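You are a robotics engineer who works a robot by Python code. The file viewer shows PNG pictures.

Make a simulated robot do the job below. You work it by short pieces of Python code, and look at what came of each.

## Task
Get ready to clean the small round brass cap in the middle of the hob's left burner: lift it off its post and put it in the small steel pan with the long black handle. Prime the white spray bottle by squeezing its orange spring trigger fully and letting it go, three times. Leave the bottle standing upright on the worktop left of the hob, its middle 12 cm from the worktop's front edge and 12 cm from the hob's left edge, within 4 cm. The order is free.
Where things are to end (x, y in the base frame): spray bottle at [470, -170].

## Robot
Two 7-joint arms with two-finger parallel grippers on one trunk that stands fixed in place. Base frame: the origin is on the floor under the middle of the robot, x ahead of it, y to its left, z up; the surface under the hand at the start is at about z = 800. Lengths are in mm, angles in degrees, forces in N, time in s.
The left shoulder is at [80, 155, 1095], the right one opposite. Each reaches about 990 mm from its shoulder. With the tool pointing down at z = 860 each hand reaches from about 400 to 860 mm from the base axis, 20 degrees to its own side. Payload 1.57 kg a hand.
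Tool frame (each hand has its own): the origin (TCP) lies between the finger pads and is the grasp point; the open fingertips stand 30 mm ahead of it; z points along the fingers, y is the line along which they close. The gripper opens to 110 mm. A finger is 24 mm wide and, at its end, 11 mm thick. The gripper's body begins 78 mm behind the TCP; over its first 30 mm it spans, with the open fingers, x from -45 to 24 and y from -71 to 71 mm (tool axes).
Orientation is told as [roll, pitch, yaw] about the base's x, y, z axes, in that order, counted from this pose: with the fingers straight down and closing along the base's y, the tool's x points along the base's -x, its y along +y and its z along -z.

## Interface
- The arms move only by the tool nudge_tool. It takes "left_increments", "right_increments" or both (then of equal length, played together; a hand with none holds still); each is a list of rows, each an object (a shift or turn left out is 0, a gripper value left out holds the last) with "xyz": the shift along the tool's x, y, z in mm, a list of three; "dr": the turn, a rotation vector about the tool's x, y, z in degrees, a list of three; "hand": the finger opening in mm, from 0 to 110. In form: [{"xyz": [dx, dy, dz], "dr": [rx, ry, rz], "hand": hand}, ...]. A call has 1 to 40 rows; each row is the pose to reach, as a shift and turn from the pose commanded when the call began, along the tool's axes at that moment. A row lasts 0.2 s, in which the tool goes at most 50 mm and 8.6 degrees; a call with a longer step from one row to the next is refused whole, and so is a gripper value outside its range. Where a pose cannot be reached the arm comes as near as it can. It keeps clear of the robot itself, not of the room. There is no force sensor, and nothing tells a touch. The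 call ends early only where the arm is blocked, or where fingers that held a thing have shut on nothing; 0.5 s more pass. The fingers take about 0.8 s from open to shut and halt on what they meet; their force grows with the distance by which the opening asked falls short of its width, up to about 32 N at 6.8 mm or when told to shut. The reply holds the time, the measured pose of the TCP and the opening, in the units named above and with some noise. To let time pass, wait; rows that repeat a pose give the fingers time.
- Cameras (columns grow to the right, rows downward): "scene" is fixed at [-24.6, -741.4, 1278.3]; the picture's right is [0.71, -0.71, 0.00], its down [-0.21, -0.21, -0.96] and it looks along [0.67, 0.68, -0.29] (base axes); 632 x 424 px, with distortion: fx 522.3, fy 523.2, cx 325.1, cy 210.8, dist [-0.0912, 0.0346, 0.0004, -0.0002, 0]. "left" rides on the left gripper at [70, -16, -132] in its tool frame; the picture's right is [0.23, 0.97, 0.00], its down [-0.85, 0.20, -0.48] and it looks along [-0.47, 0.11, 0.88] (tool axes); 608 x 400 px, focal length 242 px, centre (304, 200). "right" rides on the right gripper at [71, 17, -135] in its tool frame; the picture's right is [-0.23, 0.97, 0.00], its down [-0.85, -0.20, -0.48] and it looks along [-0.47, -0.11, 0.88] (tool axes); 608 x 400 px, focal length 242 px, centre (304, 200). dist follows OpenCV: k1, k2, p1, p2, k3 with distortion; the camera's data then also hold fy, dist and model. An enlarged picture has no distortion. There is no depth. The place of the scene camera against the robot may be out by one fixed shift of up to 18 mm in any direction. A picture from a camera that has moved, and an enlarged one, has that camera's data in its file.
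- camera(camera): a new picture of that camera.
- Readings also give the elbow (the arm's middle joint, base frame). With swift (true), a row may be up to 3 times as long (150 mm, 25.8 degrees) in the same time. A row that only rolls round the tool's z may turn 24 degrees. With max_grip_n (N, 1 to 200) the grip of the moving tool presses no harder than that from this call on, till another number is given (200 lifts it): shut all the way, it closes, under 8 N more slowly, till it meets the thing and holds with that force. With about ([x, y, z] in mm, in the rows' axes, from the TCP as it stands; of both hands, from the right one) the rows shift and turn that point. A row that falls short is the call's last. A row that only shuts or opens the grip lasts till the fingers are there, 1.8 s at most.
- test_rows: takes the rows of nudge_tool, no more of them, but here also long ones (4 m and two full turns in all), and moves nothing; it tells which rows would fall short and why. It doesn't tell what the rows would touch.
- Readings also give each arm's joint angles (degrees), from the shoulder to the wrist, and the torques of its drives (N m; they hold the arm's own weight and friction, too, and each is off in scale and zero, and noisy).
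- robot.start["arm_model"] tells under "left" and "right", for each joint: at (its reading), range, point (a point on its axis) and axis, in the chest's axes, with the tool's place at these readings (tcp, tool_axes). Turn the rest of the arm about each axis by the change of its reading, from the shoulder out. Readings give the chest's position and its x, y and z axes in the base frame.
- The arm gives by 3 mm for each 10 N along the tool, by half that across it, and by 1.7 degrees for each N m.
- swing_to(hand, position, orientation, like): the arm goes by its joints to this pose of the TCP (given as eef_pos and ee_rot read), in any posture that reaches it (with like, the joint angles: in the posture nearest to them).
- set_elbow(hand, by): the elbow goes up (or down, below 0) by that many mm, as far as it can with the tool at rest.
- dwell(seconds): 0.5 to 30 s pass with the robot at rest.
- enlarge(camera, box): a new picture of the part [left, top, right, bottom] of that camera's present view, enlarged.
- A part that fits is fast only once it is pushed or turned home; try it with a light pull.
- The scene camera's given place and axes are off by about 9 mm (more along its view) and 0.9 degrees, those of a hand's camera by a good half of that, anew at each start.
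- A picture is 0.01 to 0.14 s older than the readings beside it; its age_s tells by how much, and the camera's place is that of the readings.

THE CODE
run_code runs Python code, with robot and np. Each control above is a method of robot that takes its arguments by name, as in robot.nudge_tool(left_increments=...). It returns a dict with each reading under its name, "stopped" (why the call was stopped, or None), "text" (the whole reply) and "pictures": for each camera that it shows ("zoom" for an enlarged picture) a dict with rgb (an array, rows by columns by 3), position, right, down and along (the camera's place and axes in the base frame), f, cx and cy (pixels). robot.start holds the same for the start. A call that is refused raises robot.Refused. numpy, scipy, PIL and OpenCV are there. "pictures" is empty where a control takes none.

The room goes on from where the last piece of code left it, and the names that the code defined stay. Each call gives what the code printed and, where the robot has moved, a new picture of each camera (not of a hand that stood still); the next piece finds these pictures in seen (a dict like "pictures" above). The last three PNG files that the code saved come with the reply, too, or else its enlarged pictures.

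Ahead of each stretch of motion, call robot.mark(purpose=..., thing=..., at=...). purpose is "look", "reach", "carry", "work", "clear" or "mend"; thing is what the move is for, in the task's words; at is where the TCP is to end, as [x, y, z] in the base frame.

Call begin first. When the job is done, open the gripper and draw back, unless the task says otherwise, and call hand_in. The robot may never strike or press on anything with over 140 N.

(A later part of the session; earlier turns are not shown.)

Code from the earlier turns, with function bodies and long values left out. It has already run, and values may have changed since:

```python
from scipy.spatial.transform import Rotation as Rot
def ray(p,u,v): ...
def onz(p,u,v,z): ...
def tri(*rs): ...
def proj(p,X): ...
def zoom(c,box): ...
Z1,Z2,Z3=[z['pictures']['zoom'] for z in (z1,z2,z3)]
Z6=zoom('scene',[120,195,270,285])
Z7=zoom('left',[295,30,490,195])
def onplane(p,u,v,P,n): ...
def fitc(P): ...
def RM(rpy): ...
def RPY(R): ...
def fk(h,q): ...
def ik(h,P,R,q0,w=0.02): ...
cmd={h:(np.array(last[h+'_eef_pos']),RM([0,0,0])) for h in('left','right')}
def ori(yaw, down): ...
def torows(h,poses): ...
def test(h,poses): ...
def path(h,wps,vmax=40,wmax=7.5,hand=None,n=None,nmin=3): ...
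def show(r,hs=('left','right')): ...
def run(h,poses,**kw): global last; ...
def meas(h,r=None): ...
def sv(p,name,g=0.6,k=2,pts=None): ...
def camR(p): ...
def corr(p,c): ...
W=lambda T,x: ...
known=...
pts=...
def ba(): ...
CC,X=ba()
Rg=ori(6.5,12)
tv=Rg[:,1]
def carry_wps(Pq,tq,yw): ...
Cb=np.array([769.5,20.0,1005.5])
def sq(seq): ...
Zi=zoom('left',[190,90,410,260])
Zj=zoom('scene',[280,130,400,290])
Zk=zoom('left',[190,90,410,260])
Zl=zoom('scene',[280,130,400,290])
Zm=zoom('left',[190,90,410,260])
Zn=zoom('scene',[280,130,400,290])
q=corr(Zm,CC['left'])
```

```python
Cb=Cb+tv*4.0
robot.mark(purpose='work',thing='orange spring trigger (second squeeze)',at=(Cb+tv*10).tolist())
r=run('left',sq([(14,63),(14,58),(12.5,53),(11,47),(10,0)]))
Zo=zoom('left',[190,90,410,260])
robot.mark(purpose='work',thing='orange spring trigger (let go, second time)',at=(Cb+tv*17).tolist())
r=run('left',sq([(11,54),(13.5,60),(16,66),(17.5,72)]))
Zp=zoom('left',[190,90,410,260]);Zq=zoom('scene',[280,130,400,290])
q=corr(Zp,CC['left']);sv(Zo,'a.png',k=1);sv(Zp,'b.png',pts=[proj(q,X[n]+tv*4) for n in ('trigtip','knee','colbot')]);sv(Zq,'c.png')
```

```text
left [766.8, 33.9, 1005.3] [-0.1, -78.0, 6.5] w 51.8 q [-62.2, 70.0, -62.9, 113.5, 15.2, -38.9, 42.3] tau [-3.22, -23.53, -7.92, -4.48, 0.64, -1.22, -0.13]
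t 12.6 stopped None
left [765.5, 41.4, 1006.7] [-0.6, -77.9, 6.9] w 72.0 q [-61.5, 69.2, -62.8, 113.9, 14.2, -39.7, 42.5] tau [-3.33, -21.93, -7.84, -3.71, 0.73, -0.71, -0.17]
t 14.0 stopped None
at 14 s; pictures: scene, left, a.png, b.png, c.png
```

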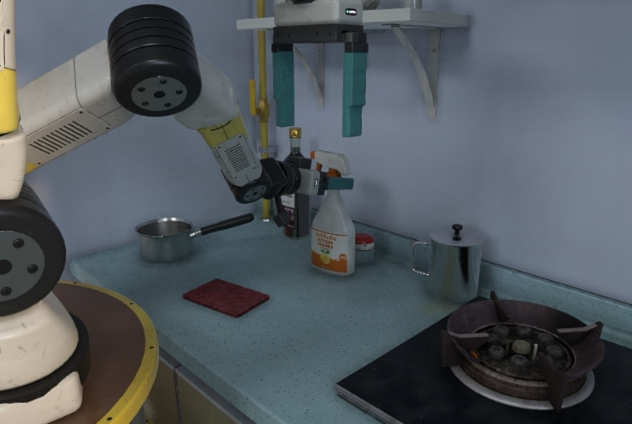

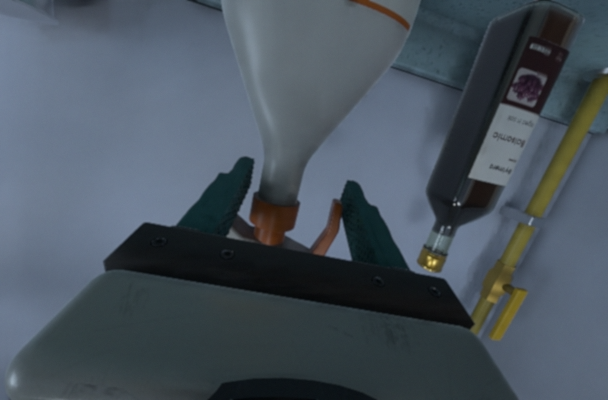

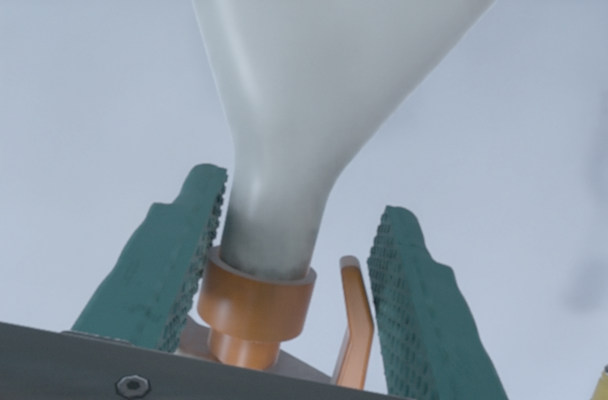

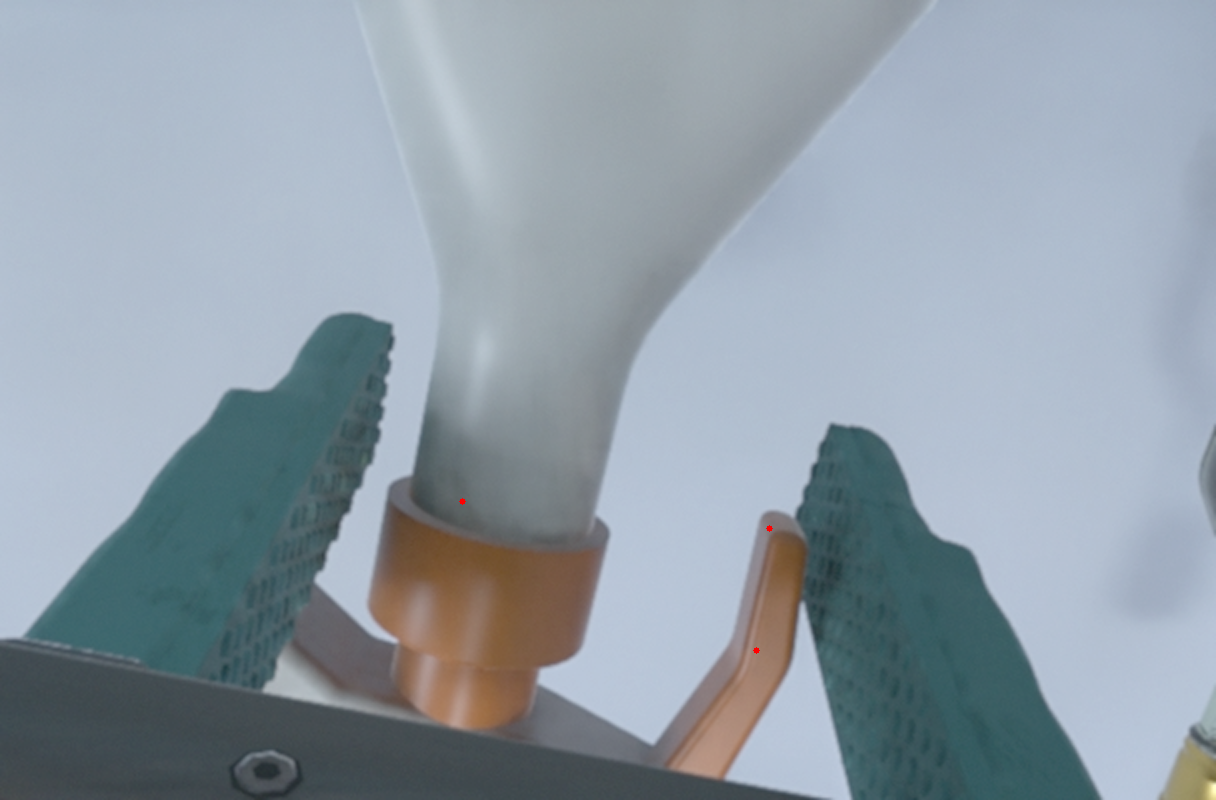

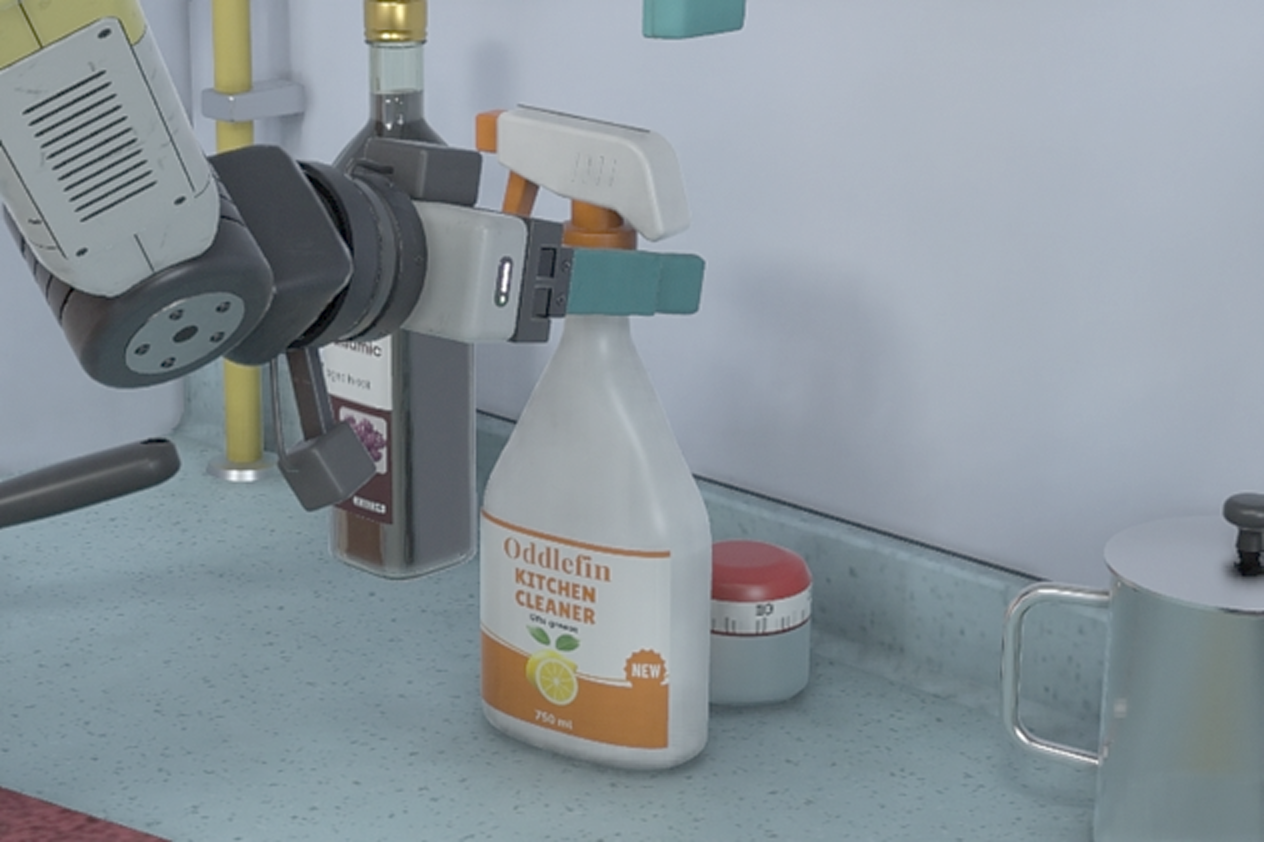

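```python
Cb=Cb+tv*4.5
robot.mark(purpose='work',thing='orange spring trigger (third squeeze)',at=(Cb+tv*11).tolist())
r=run('left',sq([(14,63),(14,58),(13,53),(12,47),(11,0)]))
Zr=zoom('left',[190,90,410,260]);Zr2=zoom('scene',[280,130,400,290]);Tq=meas('left')
assert 50<r['left_gripper_width']<52.6
Pq=cmd['left'][0]
w,Pt,Rt=carry_wps(Pq,8,-72);ps=path('left',w,vmax=32,wmax=6)
t=test('left',ps+[(Pt,Rt),(Pt-60*Rt[:,2],Rt)]);print(t)
assert t.startswith('every')
robot.mark(purpose='carry',thing='white spray bottle',at=Pt.tolist())
r=run('left',ps)
Zs=zoom('left',[190,90,410,260])
sv(Zr,'a.png',k=1);sv(Zs,'b.png',k=1)
print(r['left_elbow'])
```

```text
left [766.2, 39.1, 1004.7] [-0.8, -78.0, 7.1] w 51.8 q [-62.0, 70.1, -63.3, 113.8, 14.3, -39.4, 43.5] tau [-3.41, -22.22, -7.79, -4.13, 0.68, -1.03, -0.21]
t 16.3 stopped None
every row is in reach
left [476.2, -166.7, 1018.6] [0.3, -78.1, -72.1] w 50.7 q [-62.8, 52.7, -55.2, 138.9, -50.9, -98.8, 25.9] tau [-2.47, -22.01, -4.64, -4.48, 1.43, -2.68, -0.1]
t 20.4 stopped None
[256.8, -81.8, 1355.4]
at 20 s; pictures: scene, left, a.png, b.png
```

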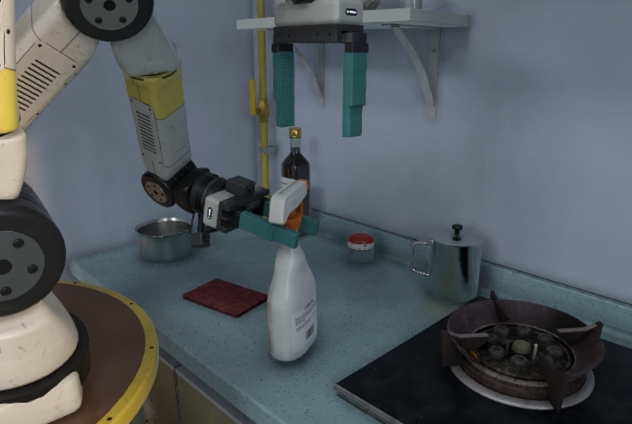

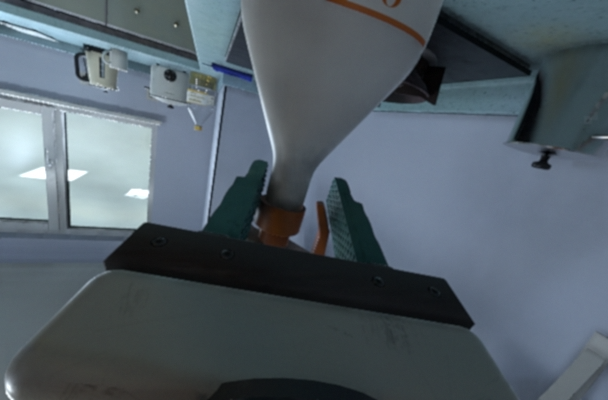

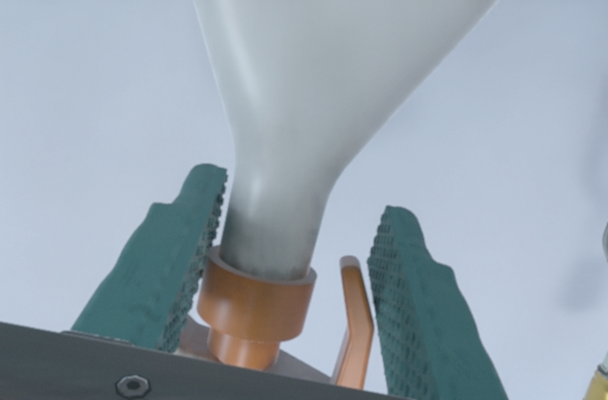

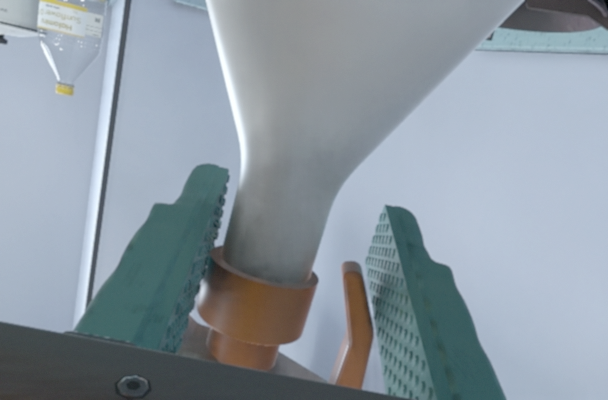

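```python
Zt=zoom('scene',[220,165,380,375]);Zu=zoom('left',[200,0,470,260]);Zv=zoom('scene',[250,170,340,255])
q=corr(Zt,CC['scene']);P,R=meas('left');Cn=P-R[:,1]*9+R[:,2]*1
sv(Zt,'a.png',pts=[proj(q,Cn+[0,0,dz]) for dz in (60,20,4,-50,-100,-150,-203)]);sv(Zu,'b.png');sv(Zv,'c.png')
```

```text
at 20 s; pictures: a.png, b.png, c.png
```

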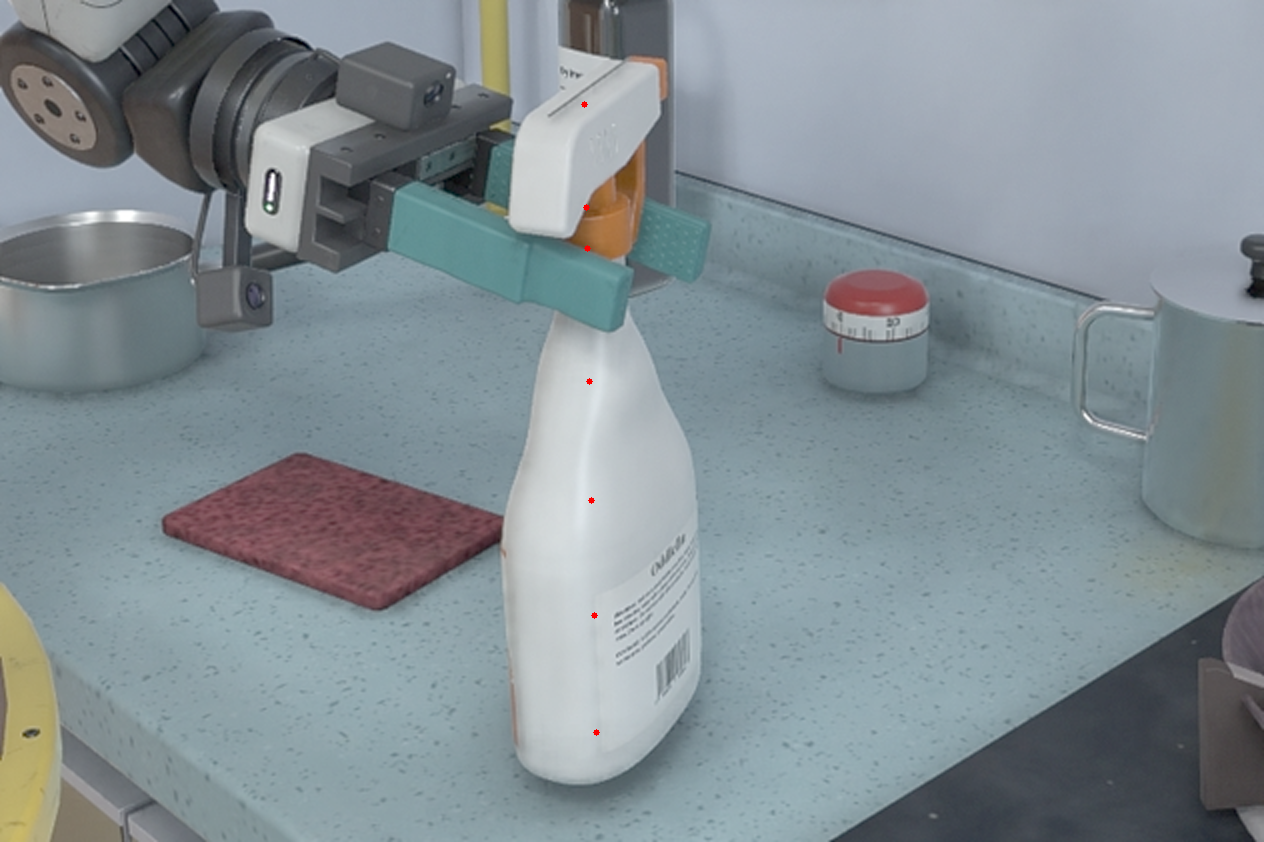

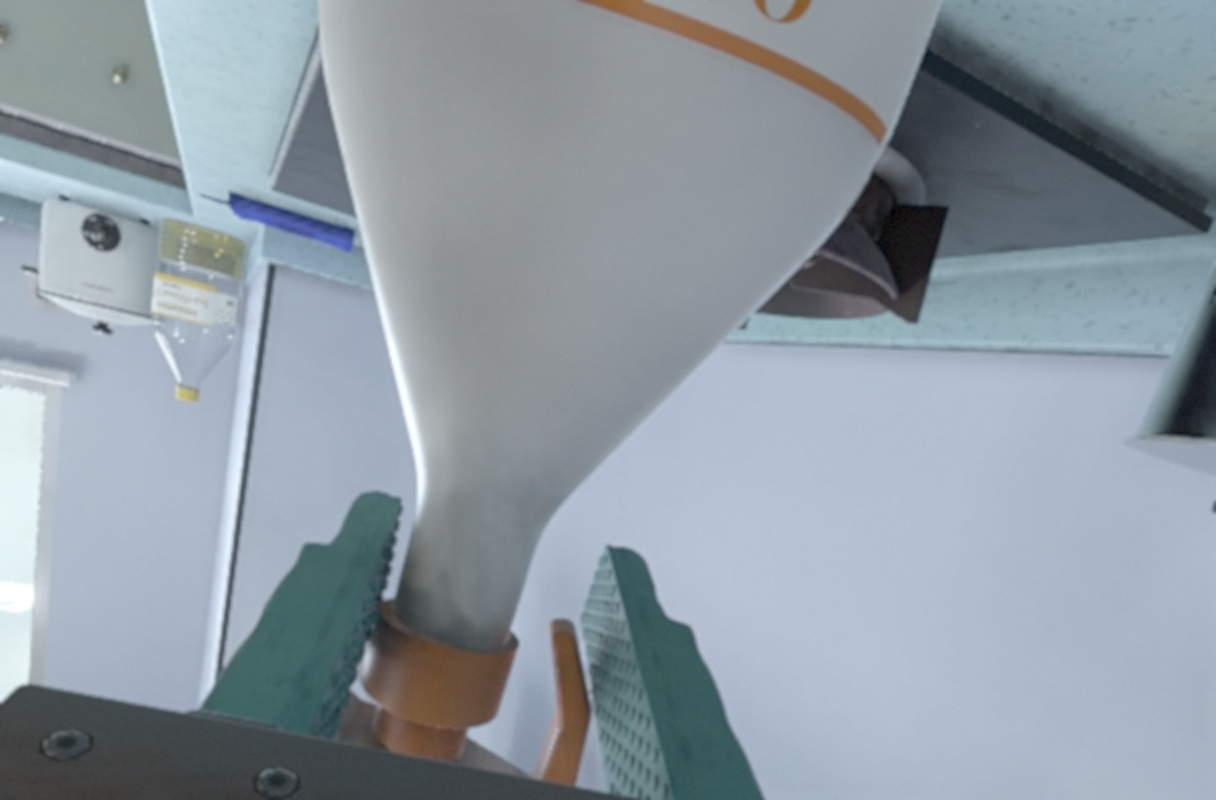

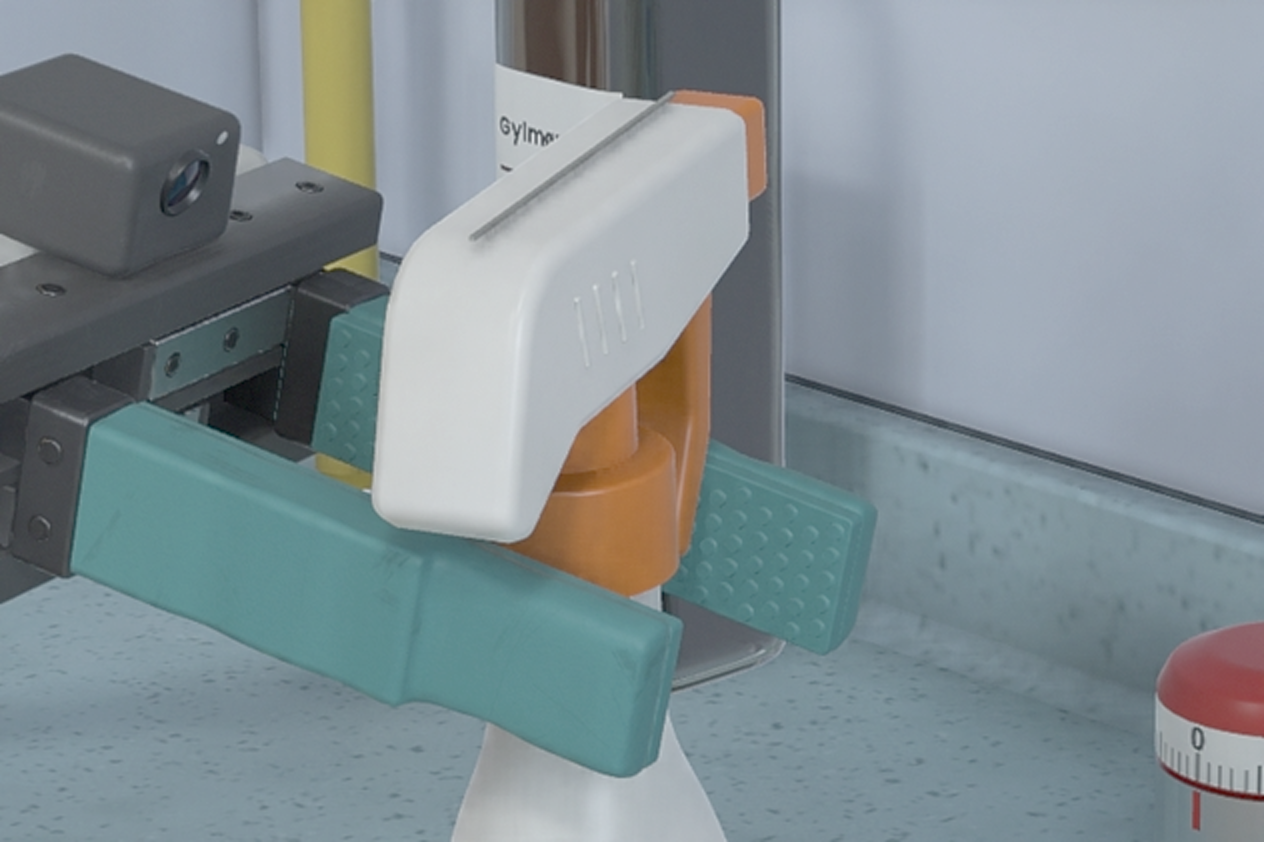

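```python
d=np.array([np.cos(np.radians(232)),np.sin(np.radians(232))]);th=np.radians(2.7)
Rs=Rot.from_rotvec(th*np.array([d[1],-d[0],0])).as_matrix()@Rt
Ps=np.array([Pt[0],Pt[1],1003.0])
robot.mark(purpose='carry',thing='white spray bottle',at=Ps.tolist())
r=run('left',path('left',[(Ps+[0,0,4],Rs),(Ps,Rs)],vmax=5,wmax=1.5))
Zw=zoom('scene',[220,165,380,375])
t2=Rt[:,1]
robot.mark(purpose='work',thing='orange spring trigger (let go, third time)',at=(Ps+t2*6).tolist())
r=run('left',[(Ps+t2*a,Rs,w) for a,w in [(0.5,52),(2,57),(4,62),(5.5,68),(6,76),(6,86)]])
Zx=zoom('scene',[220,165,380,375]);Zy=zoom('left',[190,90,410,260])
sv(Zw,'a.png',k=1);sv(Zx,'b.png');sv(Zy,'c.png')
```

```text
left [477.8, -166.6, 1003.6] [-12.2, -79.0, -60.1] w 50.6 q [-58.0, 53.0, -49.8, 138.1, -51.0, -99.1, 24.3] tau [-1.91, -21.78, -3.1, -3.5, 0.95, -1.91, -0.17]
t 21.7 stopped None
left [483.0, -164.7, 1002.4] [-12.5, -79.0, -59.7] w 85.6 q [-57.2, 53.3, -49.7, 137.2, -51.3, -99.0, 24.6] tau [-2.45, -19.32, -3.06, -2.03, 0.49, -1.03, -0.13]
t 23.5 stopped None
at 24 s; pictures: scene, left, a.png, b.png, c.png
```

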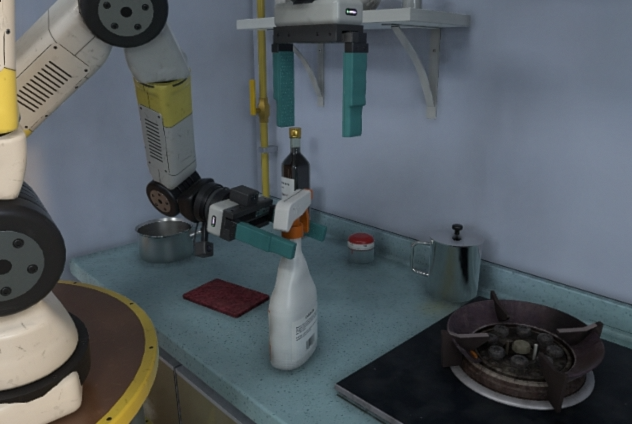

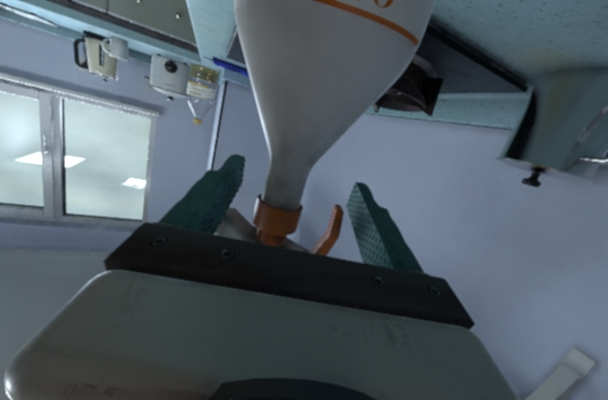

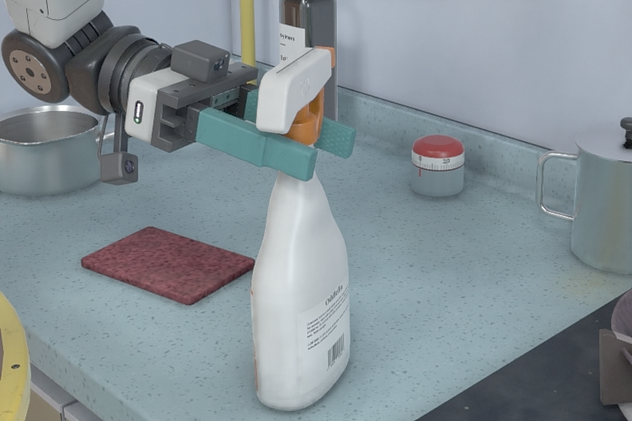

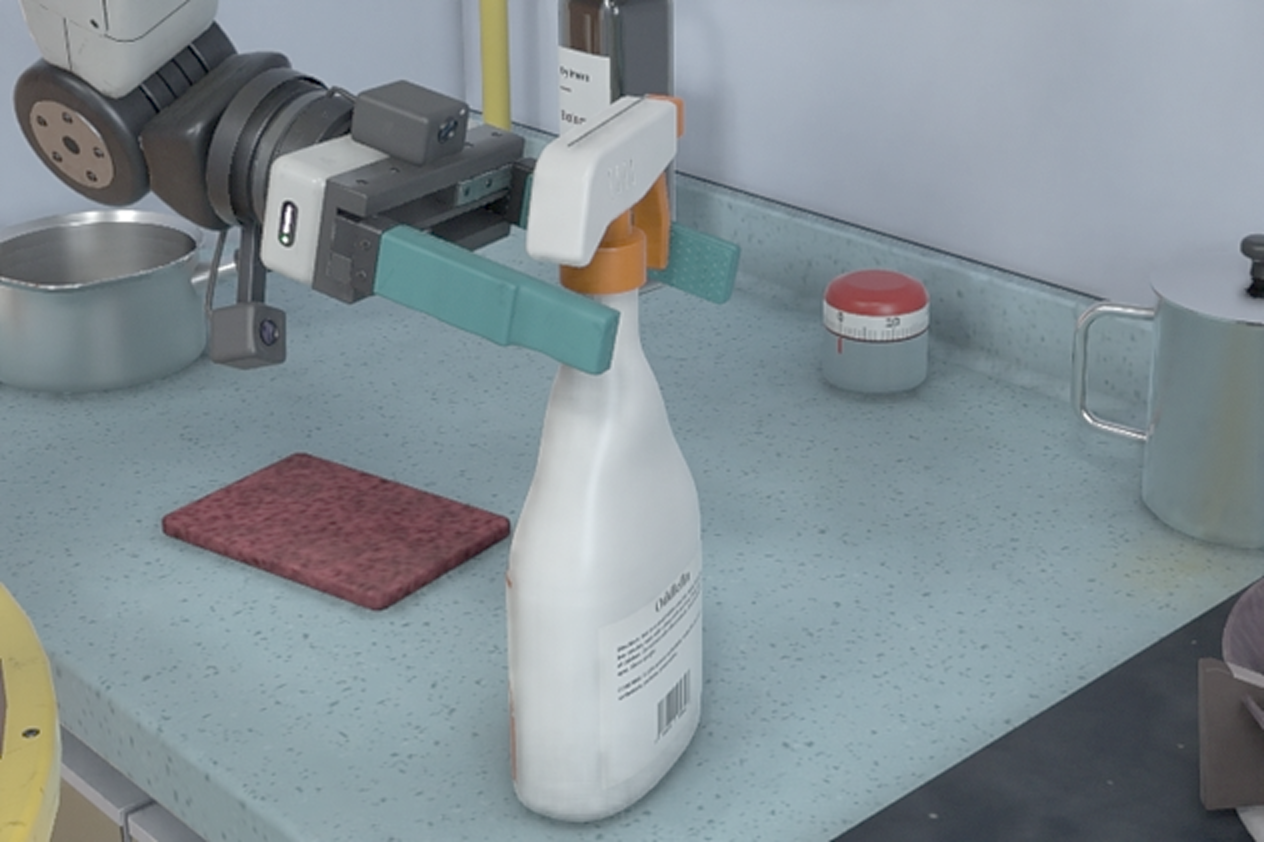

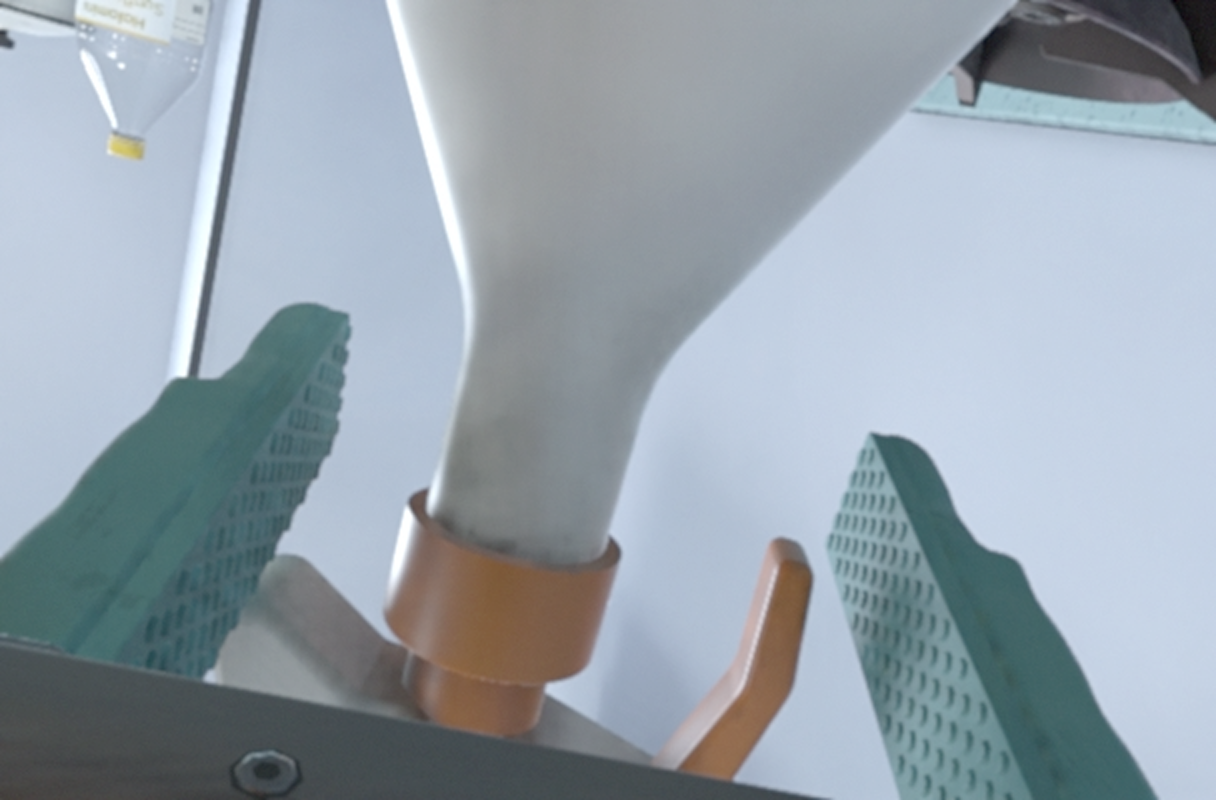

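```python
Pl,Rl=cmd['left']
lw=[(Pl-62*Rl[:,2],Rl),(np.array([510,-20,1130.]),ori(-52,8)),(np.array([570,225,1440.]),ori(-8,0))]
Cc=np.array([686,-457.5,850.]);PSI=108
Hh=np.array([686,-457.5,935.])
rw=[(np.array([640,-440,1040.]),RM([0,0,85])),(Hh,RM([0,0,PSI]))]
n=max(len(path('left',lw,vmax=36)),len(path('right',rw)))
pl=path('left',lw,n=n);pr=path('right',rw,n=n,hand=46);print(n,len(pl),len(pr))
for p in pl[:5]:print(Rl.T@(p[0]-Pl),np.degrees(Rot.from_matrix(Rl.T@p[1]).as_rotvec()))
for z in (865,875,885):print(z,fitc([onz(corr(Z7,CC['left']),u,v,z) for u,v in [(410,41),(470,66),(499,135),(480,205),(430,259),(360,282),(300,260),(271,190)]]),fitc([onz(corr(Z6,CC['scene']),u,v,z) for u,v in [(66,165),(120,130),(210,117),(280,123),(311,146),(270,180),(220,192),(90,189)]]))
fut=[([686,-457,870],RM([0,0,108])),([686,-440,960],RM([0,0,108])),([675,-300,1000],RM([0,0,108])),([665,-170,1000],RM([0,0,108])),([635,0,995],RM([0,0,108])),([600,150,975],RM([0,0,108])),([570,280,955],RM([0,0,108])),([548,375,925],RM([0,0,108])),([548,375,838],RM([0,0,108]))]
print(robot.test_rows(left_increments=torows('left',pl+[pl[-1]]*len(fut)),right_increments=torows('right',pr+fut))['text'])
```

```text
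20 20 20
[ 1.2 -0.8 -7.8] [ 0. -0.  0.]
[  2.7  -2.5 -30.7] [ 0. -0.  0.]
[ -0.1   0.2 -62.5] [-0.1 -0.  -0. ]
[-13.2  11.3 -86. ] [-4.7 -0.7 -0.2]
[ -37.4   27.  -106.1] [-9.3 -1.3 -0.5]
865 (array([547.5, 386.6]), np.float64(69.5), np.float64(0.43)) (array([555.3, 400.1]), np.float64(72.4), np.float64(2.01))
875 (array([547.5, 381.9]), np.float64(67.8), np.float64(0.42)) (array([541.3, 372.3]), np.float64(70.6), np.float64(1.96))
885 (array([547.5, 377.2]), np.float64(66.0), np.float64(0.41)) (array([527.3, 344.4]), np.float64(68.8), np.float64(1.91))
every row is in reach
at 24 s; pictures: scene
```

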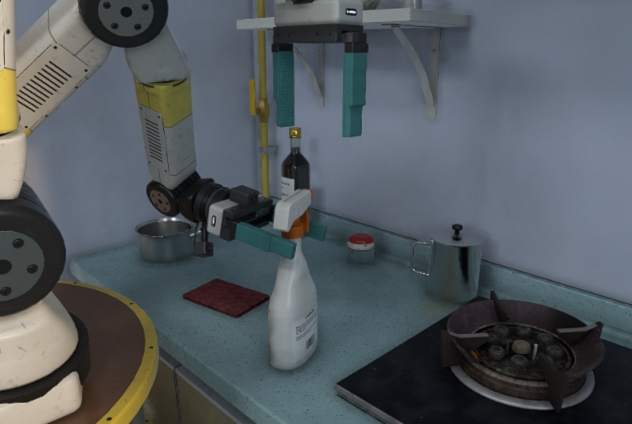

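```python
lw=[(Pl-32*Rl[:,2],Rl),(Pl-64*Rl[:,2],Rl)]+lw[1:]
pl=path('left',lw,vmax=38)
robot.mark(purpose='clear',thing='white spray bottle',at=lw[-1][0].tolist())
r=run('left',pl);print(r['left_elbow'])
assert not r['stopped']
pr=path('right',rw,hand=46)
robot.mark(purpose='reach',thing='small round brass cap',at=Hh.tolist())
r=run('right',pr);print(r['right_elbow'])
TR1=meas('right')
Ra=zoom('right',[215,130,395,290]);Sa=zoom('scene',[460,275,600,385]);Rb=zoom('right',[120,130,500,330])
sv(Ra,'a.png');sv(Sa,'b.png');sv(Rb,'c.png')
```

```text
left [568.8, 224.7, 1441.1] [1.6, -89.8, -9.5] w 85.6 q [-28.4, -23.7, -26.3, 120.1, -28.3, -7.4, 8.7] tau [-0.68, -1.61, 3.07, -9.52, -0.01, -1.07, -0.2]
t 27.8 stopped None
[-24.0, 288.0, 1450.0]
right [684.4, -457.6, 936.1] [-0.1, -0.1, 107.9] w 46.1 q [28.3, 50.4, 6.1, 60.6, -14.1, 65.8, -126.9] tau [-4.03, -27.21, 2.33, -7.4, 0.17, -0.04, 0.18]
t 32.3 stopped None
[369.7, -338.1, 1285.8]
at 32 s; pictures: scene, right, left, a.png, b.png, c.png
```

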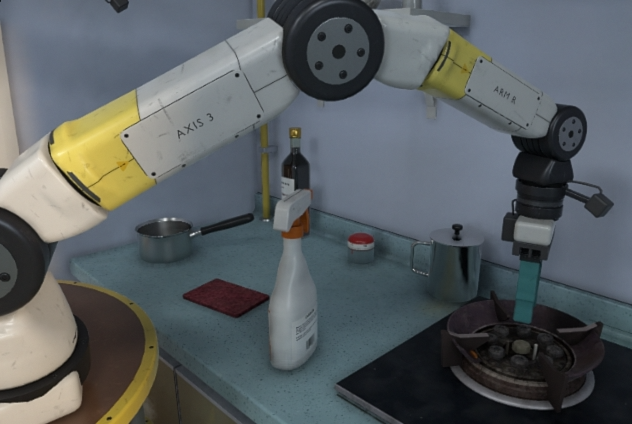

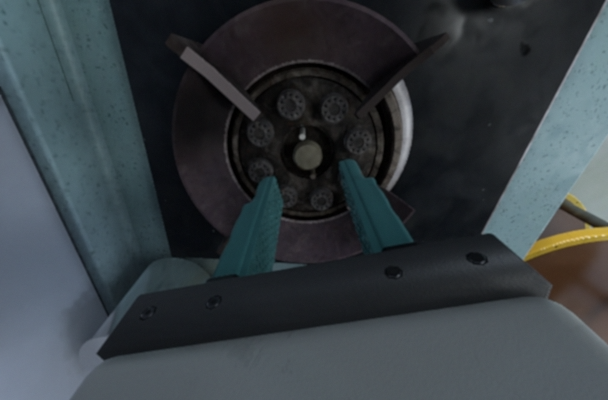

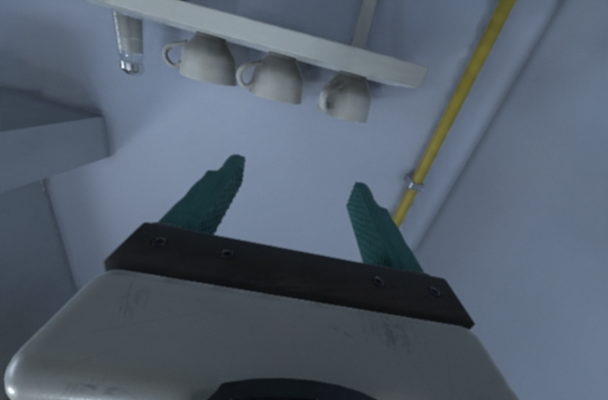

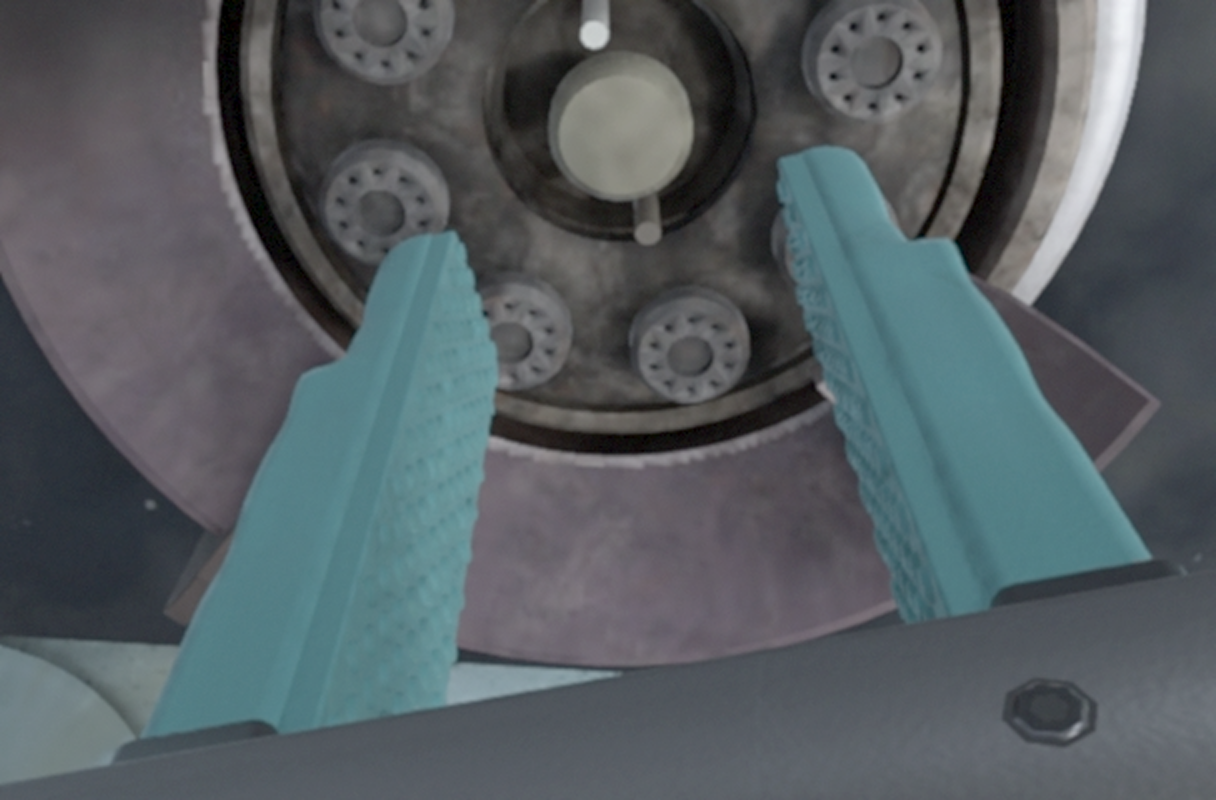

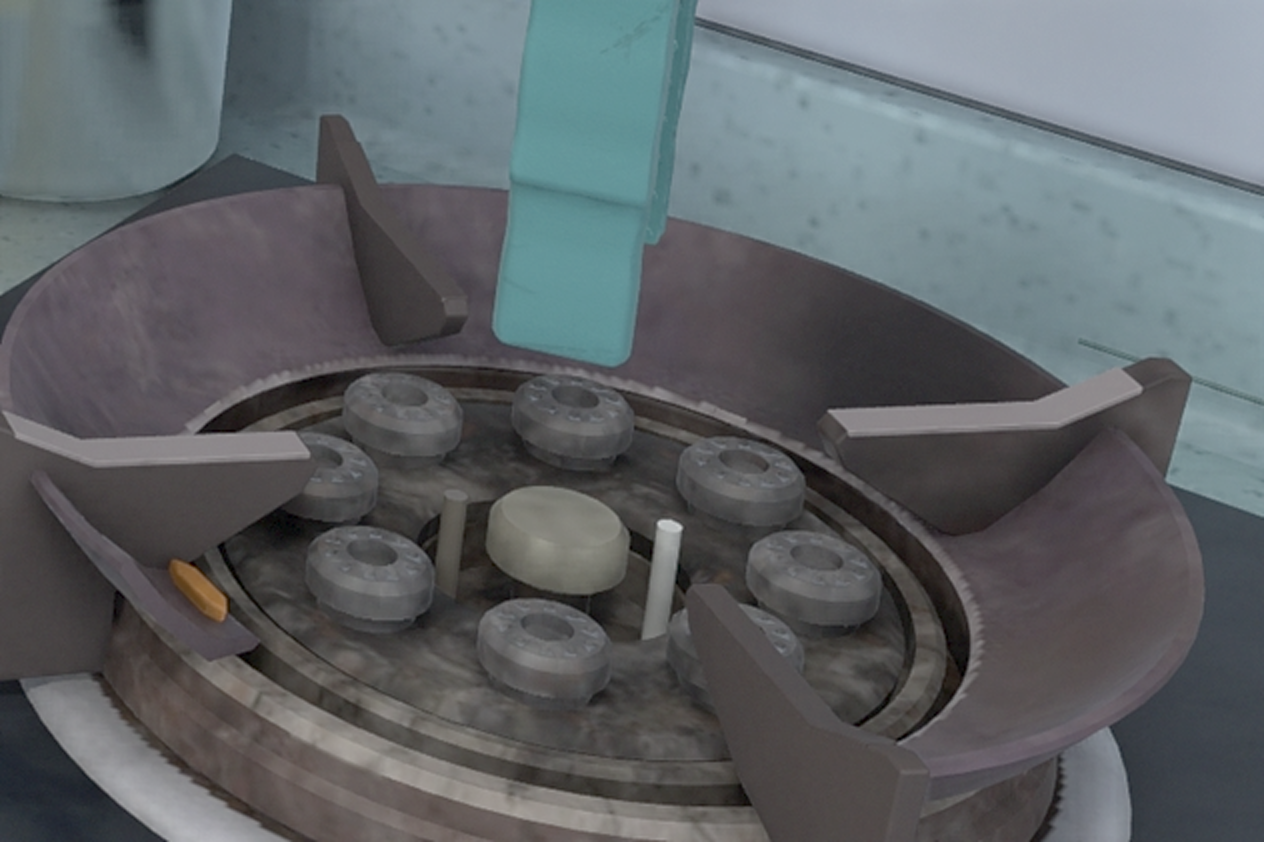

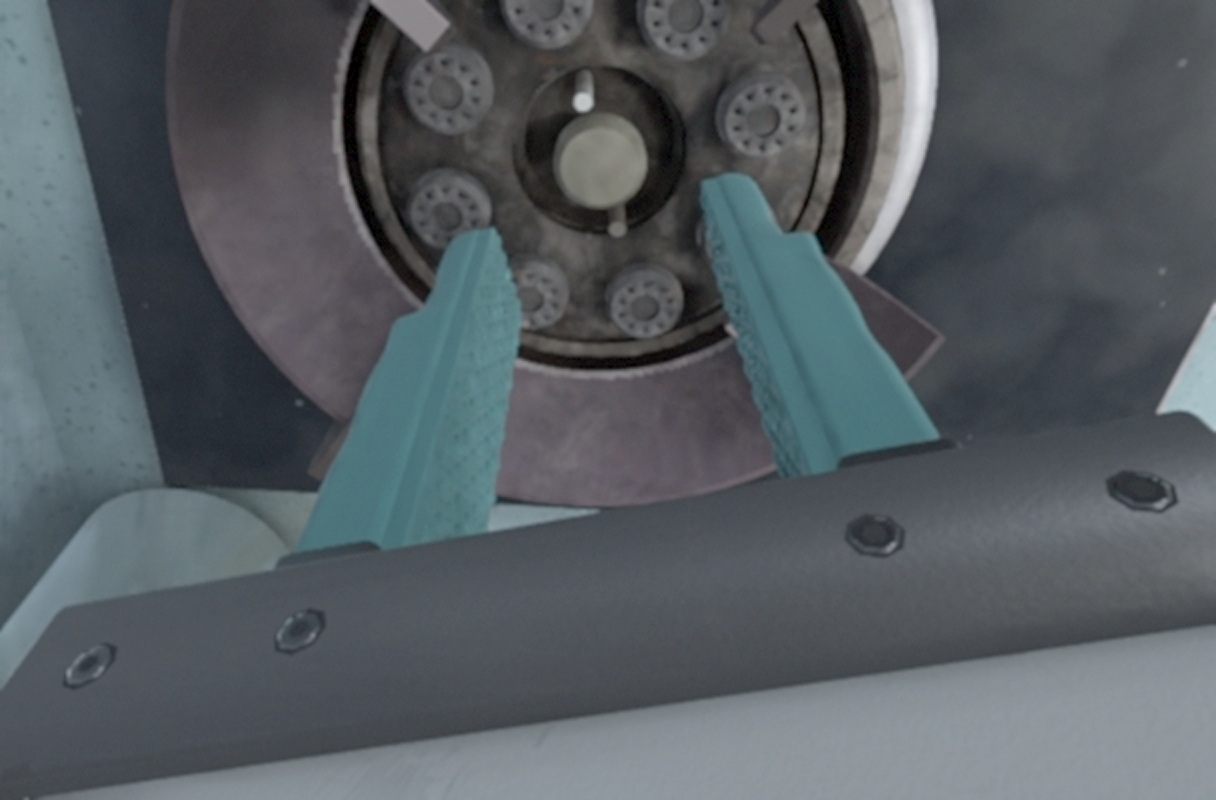

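```python
h2=lambda u,v:(u/2-.25,v/2-.25)
known+=[('right',Ra,h2(455,232),W(TR1,[11,-23.3,29.5]),.7),('right',Ra,h2(779,158),W(TR1,[11,23.3,29.5]),.7),('right',Ra,h2(497,365),W(TR1,[-11,-23.3,29.5]),1.2),
 ('scene',Sa,h2(556,356),W(TR1,[0,33,30]),.8)]
for uv,y in [((90,665),-45),((1141,490),45),((300,631),-24.8),((874,535),24.8)]:known.append(('right',Rb,h2(*uv),W(TR1,[24,y,-89]),1.0))
pts['cap']+=[('scene',Sa,h2(557,520),.5),('right',Ra,h2(626,134),.5)]
pts['pinW']+=[('scene',Sa,h2(670,526),.5),('right',Ra,h2(594,35),.5)]
pts['pin2']=[('scene',Sa,h2(455,495),.5),('right',Ra,h2(648,232),.5),('right',Z3,(292,195),1)]
pts['b1']+=[('scene',Sa,h2(405,397),.5),('right',Ra,h2(512,342),.5)]
pts['b2']+=[('scene',Sa,h2(575,398),.5),('right',Ra,h2(381,212),.5)]
pts['b3']+=[('scene',Sa,h2(743,463),.5),('right',Rb,h2(446,92),.5)]
pts['b4']+=[('scene',Sa,h2(816,557),.5),('right',Rb,h2(546,8),.7)]
pts['b7']=[('scene',Sa,h2(547,628),.5),('right',Ra,h2(877,62),.5)]
pts['b8']=[('scene',Sa,h2(320,458),.7),('right',Ra,h2(690,355),.5),('right',Z3,(321,175),1)]
CC,X=ba()
for n in X:
    if n[0]=='b' or n in('cap','pinW','pin2','colbot','hobc','pad1','pad2','pad3','hole'):print(n,X[n],np.round(np.degrees(np.arctan2(*(X[n]-X['cap'])[[1,0]]))),np.round(np.linalg.norm((X[n]-X['cap'])[:2]),1))
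qs=corr(Sa,CC['scene']);qr=corr(Ra,CC['right']);c=X['cap']
print('cap dia',np.linalg.norm(onz(qr,*h2(549,128),c[2]-5)-onz(qr,*h2(694,120),c[2]-5)),'nozzle dia',np.linalg.norm(onz(qr,*h2(629,345),c[2]-3)-onz(qr,*h2(750,345),c[2]-3)))
v=c-qs['position'];v[2]=0;v/=np.linalg.norm(v)
print('cap front top/bottom',onplane(qs,*h2(566,555),c-v*13,v),onplane(qs,*h2(562,594),c-v*14.3,v))
print('well',[onz(qr,*h2(u,w),c[2]-13)-c for u,w in[(488,110),(757,110),(620,240)]],onplane(qs,*h2(480,503),c+v*24,v))
```

```text
{'scene': array([ 3.3,  3.3,  8.2,  0.3, -0.1, -0.3]), 'left': array([  6.1,   1.6, -16.2,   0.1,  -0.1,  -0.2]), 'right': array([-4.2, -3.2, -0.4, -0.2, -0.1,  0.1])} [ 45.2 -89.   24.8 -88.9  53.5 -81.4] rms 0.5792712611641313
[ 0.7  0.4  0.   0.8 -1.  -0.2 -0.4 -0.2 -0.3  0.2 -0.6 -0.5  0.2  0.4
 -0.1  0.1  0.2  0.2  0.1  0.3  0.2 -0.4 -1.3 -0.5  0.6 -0.4  0.4 -1.4
 -1.3 -0.  -0.4  0.   1.1 -0.3 -0.8  0.5  0.5 -0.8  0.8 -0.2 -0.4  0.6
  0.2  0.4 -0.4  0.5  0.1  0.4]
colbot [ 770.5   19.8 1009.1] 80.0 486.4
hole [702.4 245.7 900.4] 89.0 704.9
balcap [ 859.6  256.7 1081.5] 76.0 736.8
hobc [ 450.3 -291.5  815.2] 144.0 288.0
pad1 [449.3 139.5 806.7] 111.0 643.0
pad2 [573.1  14.3 805.1] 103.0 486.2
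pad3 [543.6 157.8 808.1] 103.0 632.6
cap [ 684.6 -458.9  852.5] 0.0 0.0
pinW [ 692.1 -478.5  856.9] -69.0 20.9
b0 [ 640.7 -440.3  855. ] 157.0 47.7
b1 [ 703.9 -414.8  855.4] 66.0 48.1
b2 [ 730.1 -440.9  855.2] 22.0 48.9
b3 [ 729.7 -477.6  855.2] -23.0 48.9
b4 [ 703.7 -502.9  855.4] -66.0 47.9
b5 [ 644.1 -423.   871.6] 138.0 54.2
b6 [ 728.6 -495.6  873.2] -40.0 57.3
pin2 [ 678.7 -439.7  852.7] 107.0 20.1
b7 [ 641.1 -476.9  855.2] -158.0 47.1
b8 [ 667.7 -414.8  855.5] 111.0 47.2
cap dia 27.655599738465806 nozzle dia 25.138349241408424
cap front top/bottom [ 673.4 -465.9  852.4] [ 672.3 -466.6  844.2]
well [array([ 26.9,   1.4, -13. ]), array([-25.7,  -2.7, -13. ]), array([ -1.3,  27. , -13. ])] [ 701.1 -435.5  839.5]
at 32 s; pictures: none, as the robot has not moved
```

```python
Rc=RM([0,0,PSI]);Gc=np.array([685.6,-458.9,873.0])
ps=path('right',[(Gc+[0,0,22],Rc),(Gc,Rc)],vmax=13);ps=[(p[0],p[1],39) for p in ps];print([round(p[0][2],1) for p in ps])
robot.mark(purpose='reach',thing='small round brass cap',at=Gc.tolist())
r=run('right',ps)
Rc1=zoom('right',[245,130,375,230]);Sc1=zoom('scene',[475,310,570,380])
sv(Rc1,'a.png');sv(Sc1,'b.png')
```

```text
[np.float64(932.3), np.float64(924.2), np.float64(910.7), np.float64(897.3), np.float64(883.8), np.float64(875.7), np.float64(873.0)]
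right [684.2, -456.4, 874.8] [0.0, -0.1, 108.0] w 39.2 q [29.0, 54.9, 5.9, 62.0, -14.9, 60.0, -126.7] tau [-4.44, -27.88, 2.52, -6.92, 0.14, -0.07, 0.17]
t 34.0 stopped None
at 34 s; pictures: scene, right, a.png, b.png
```

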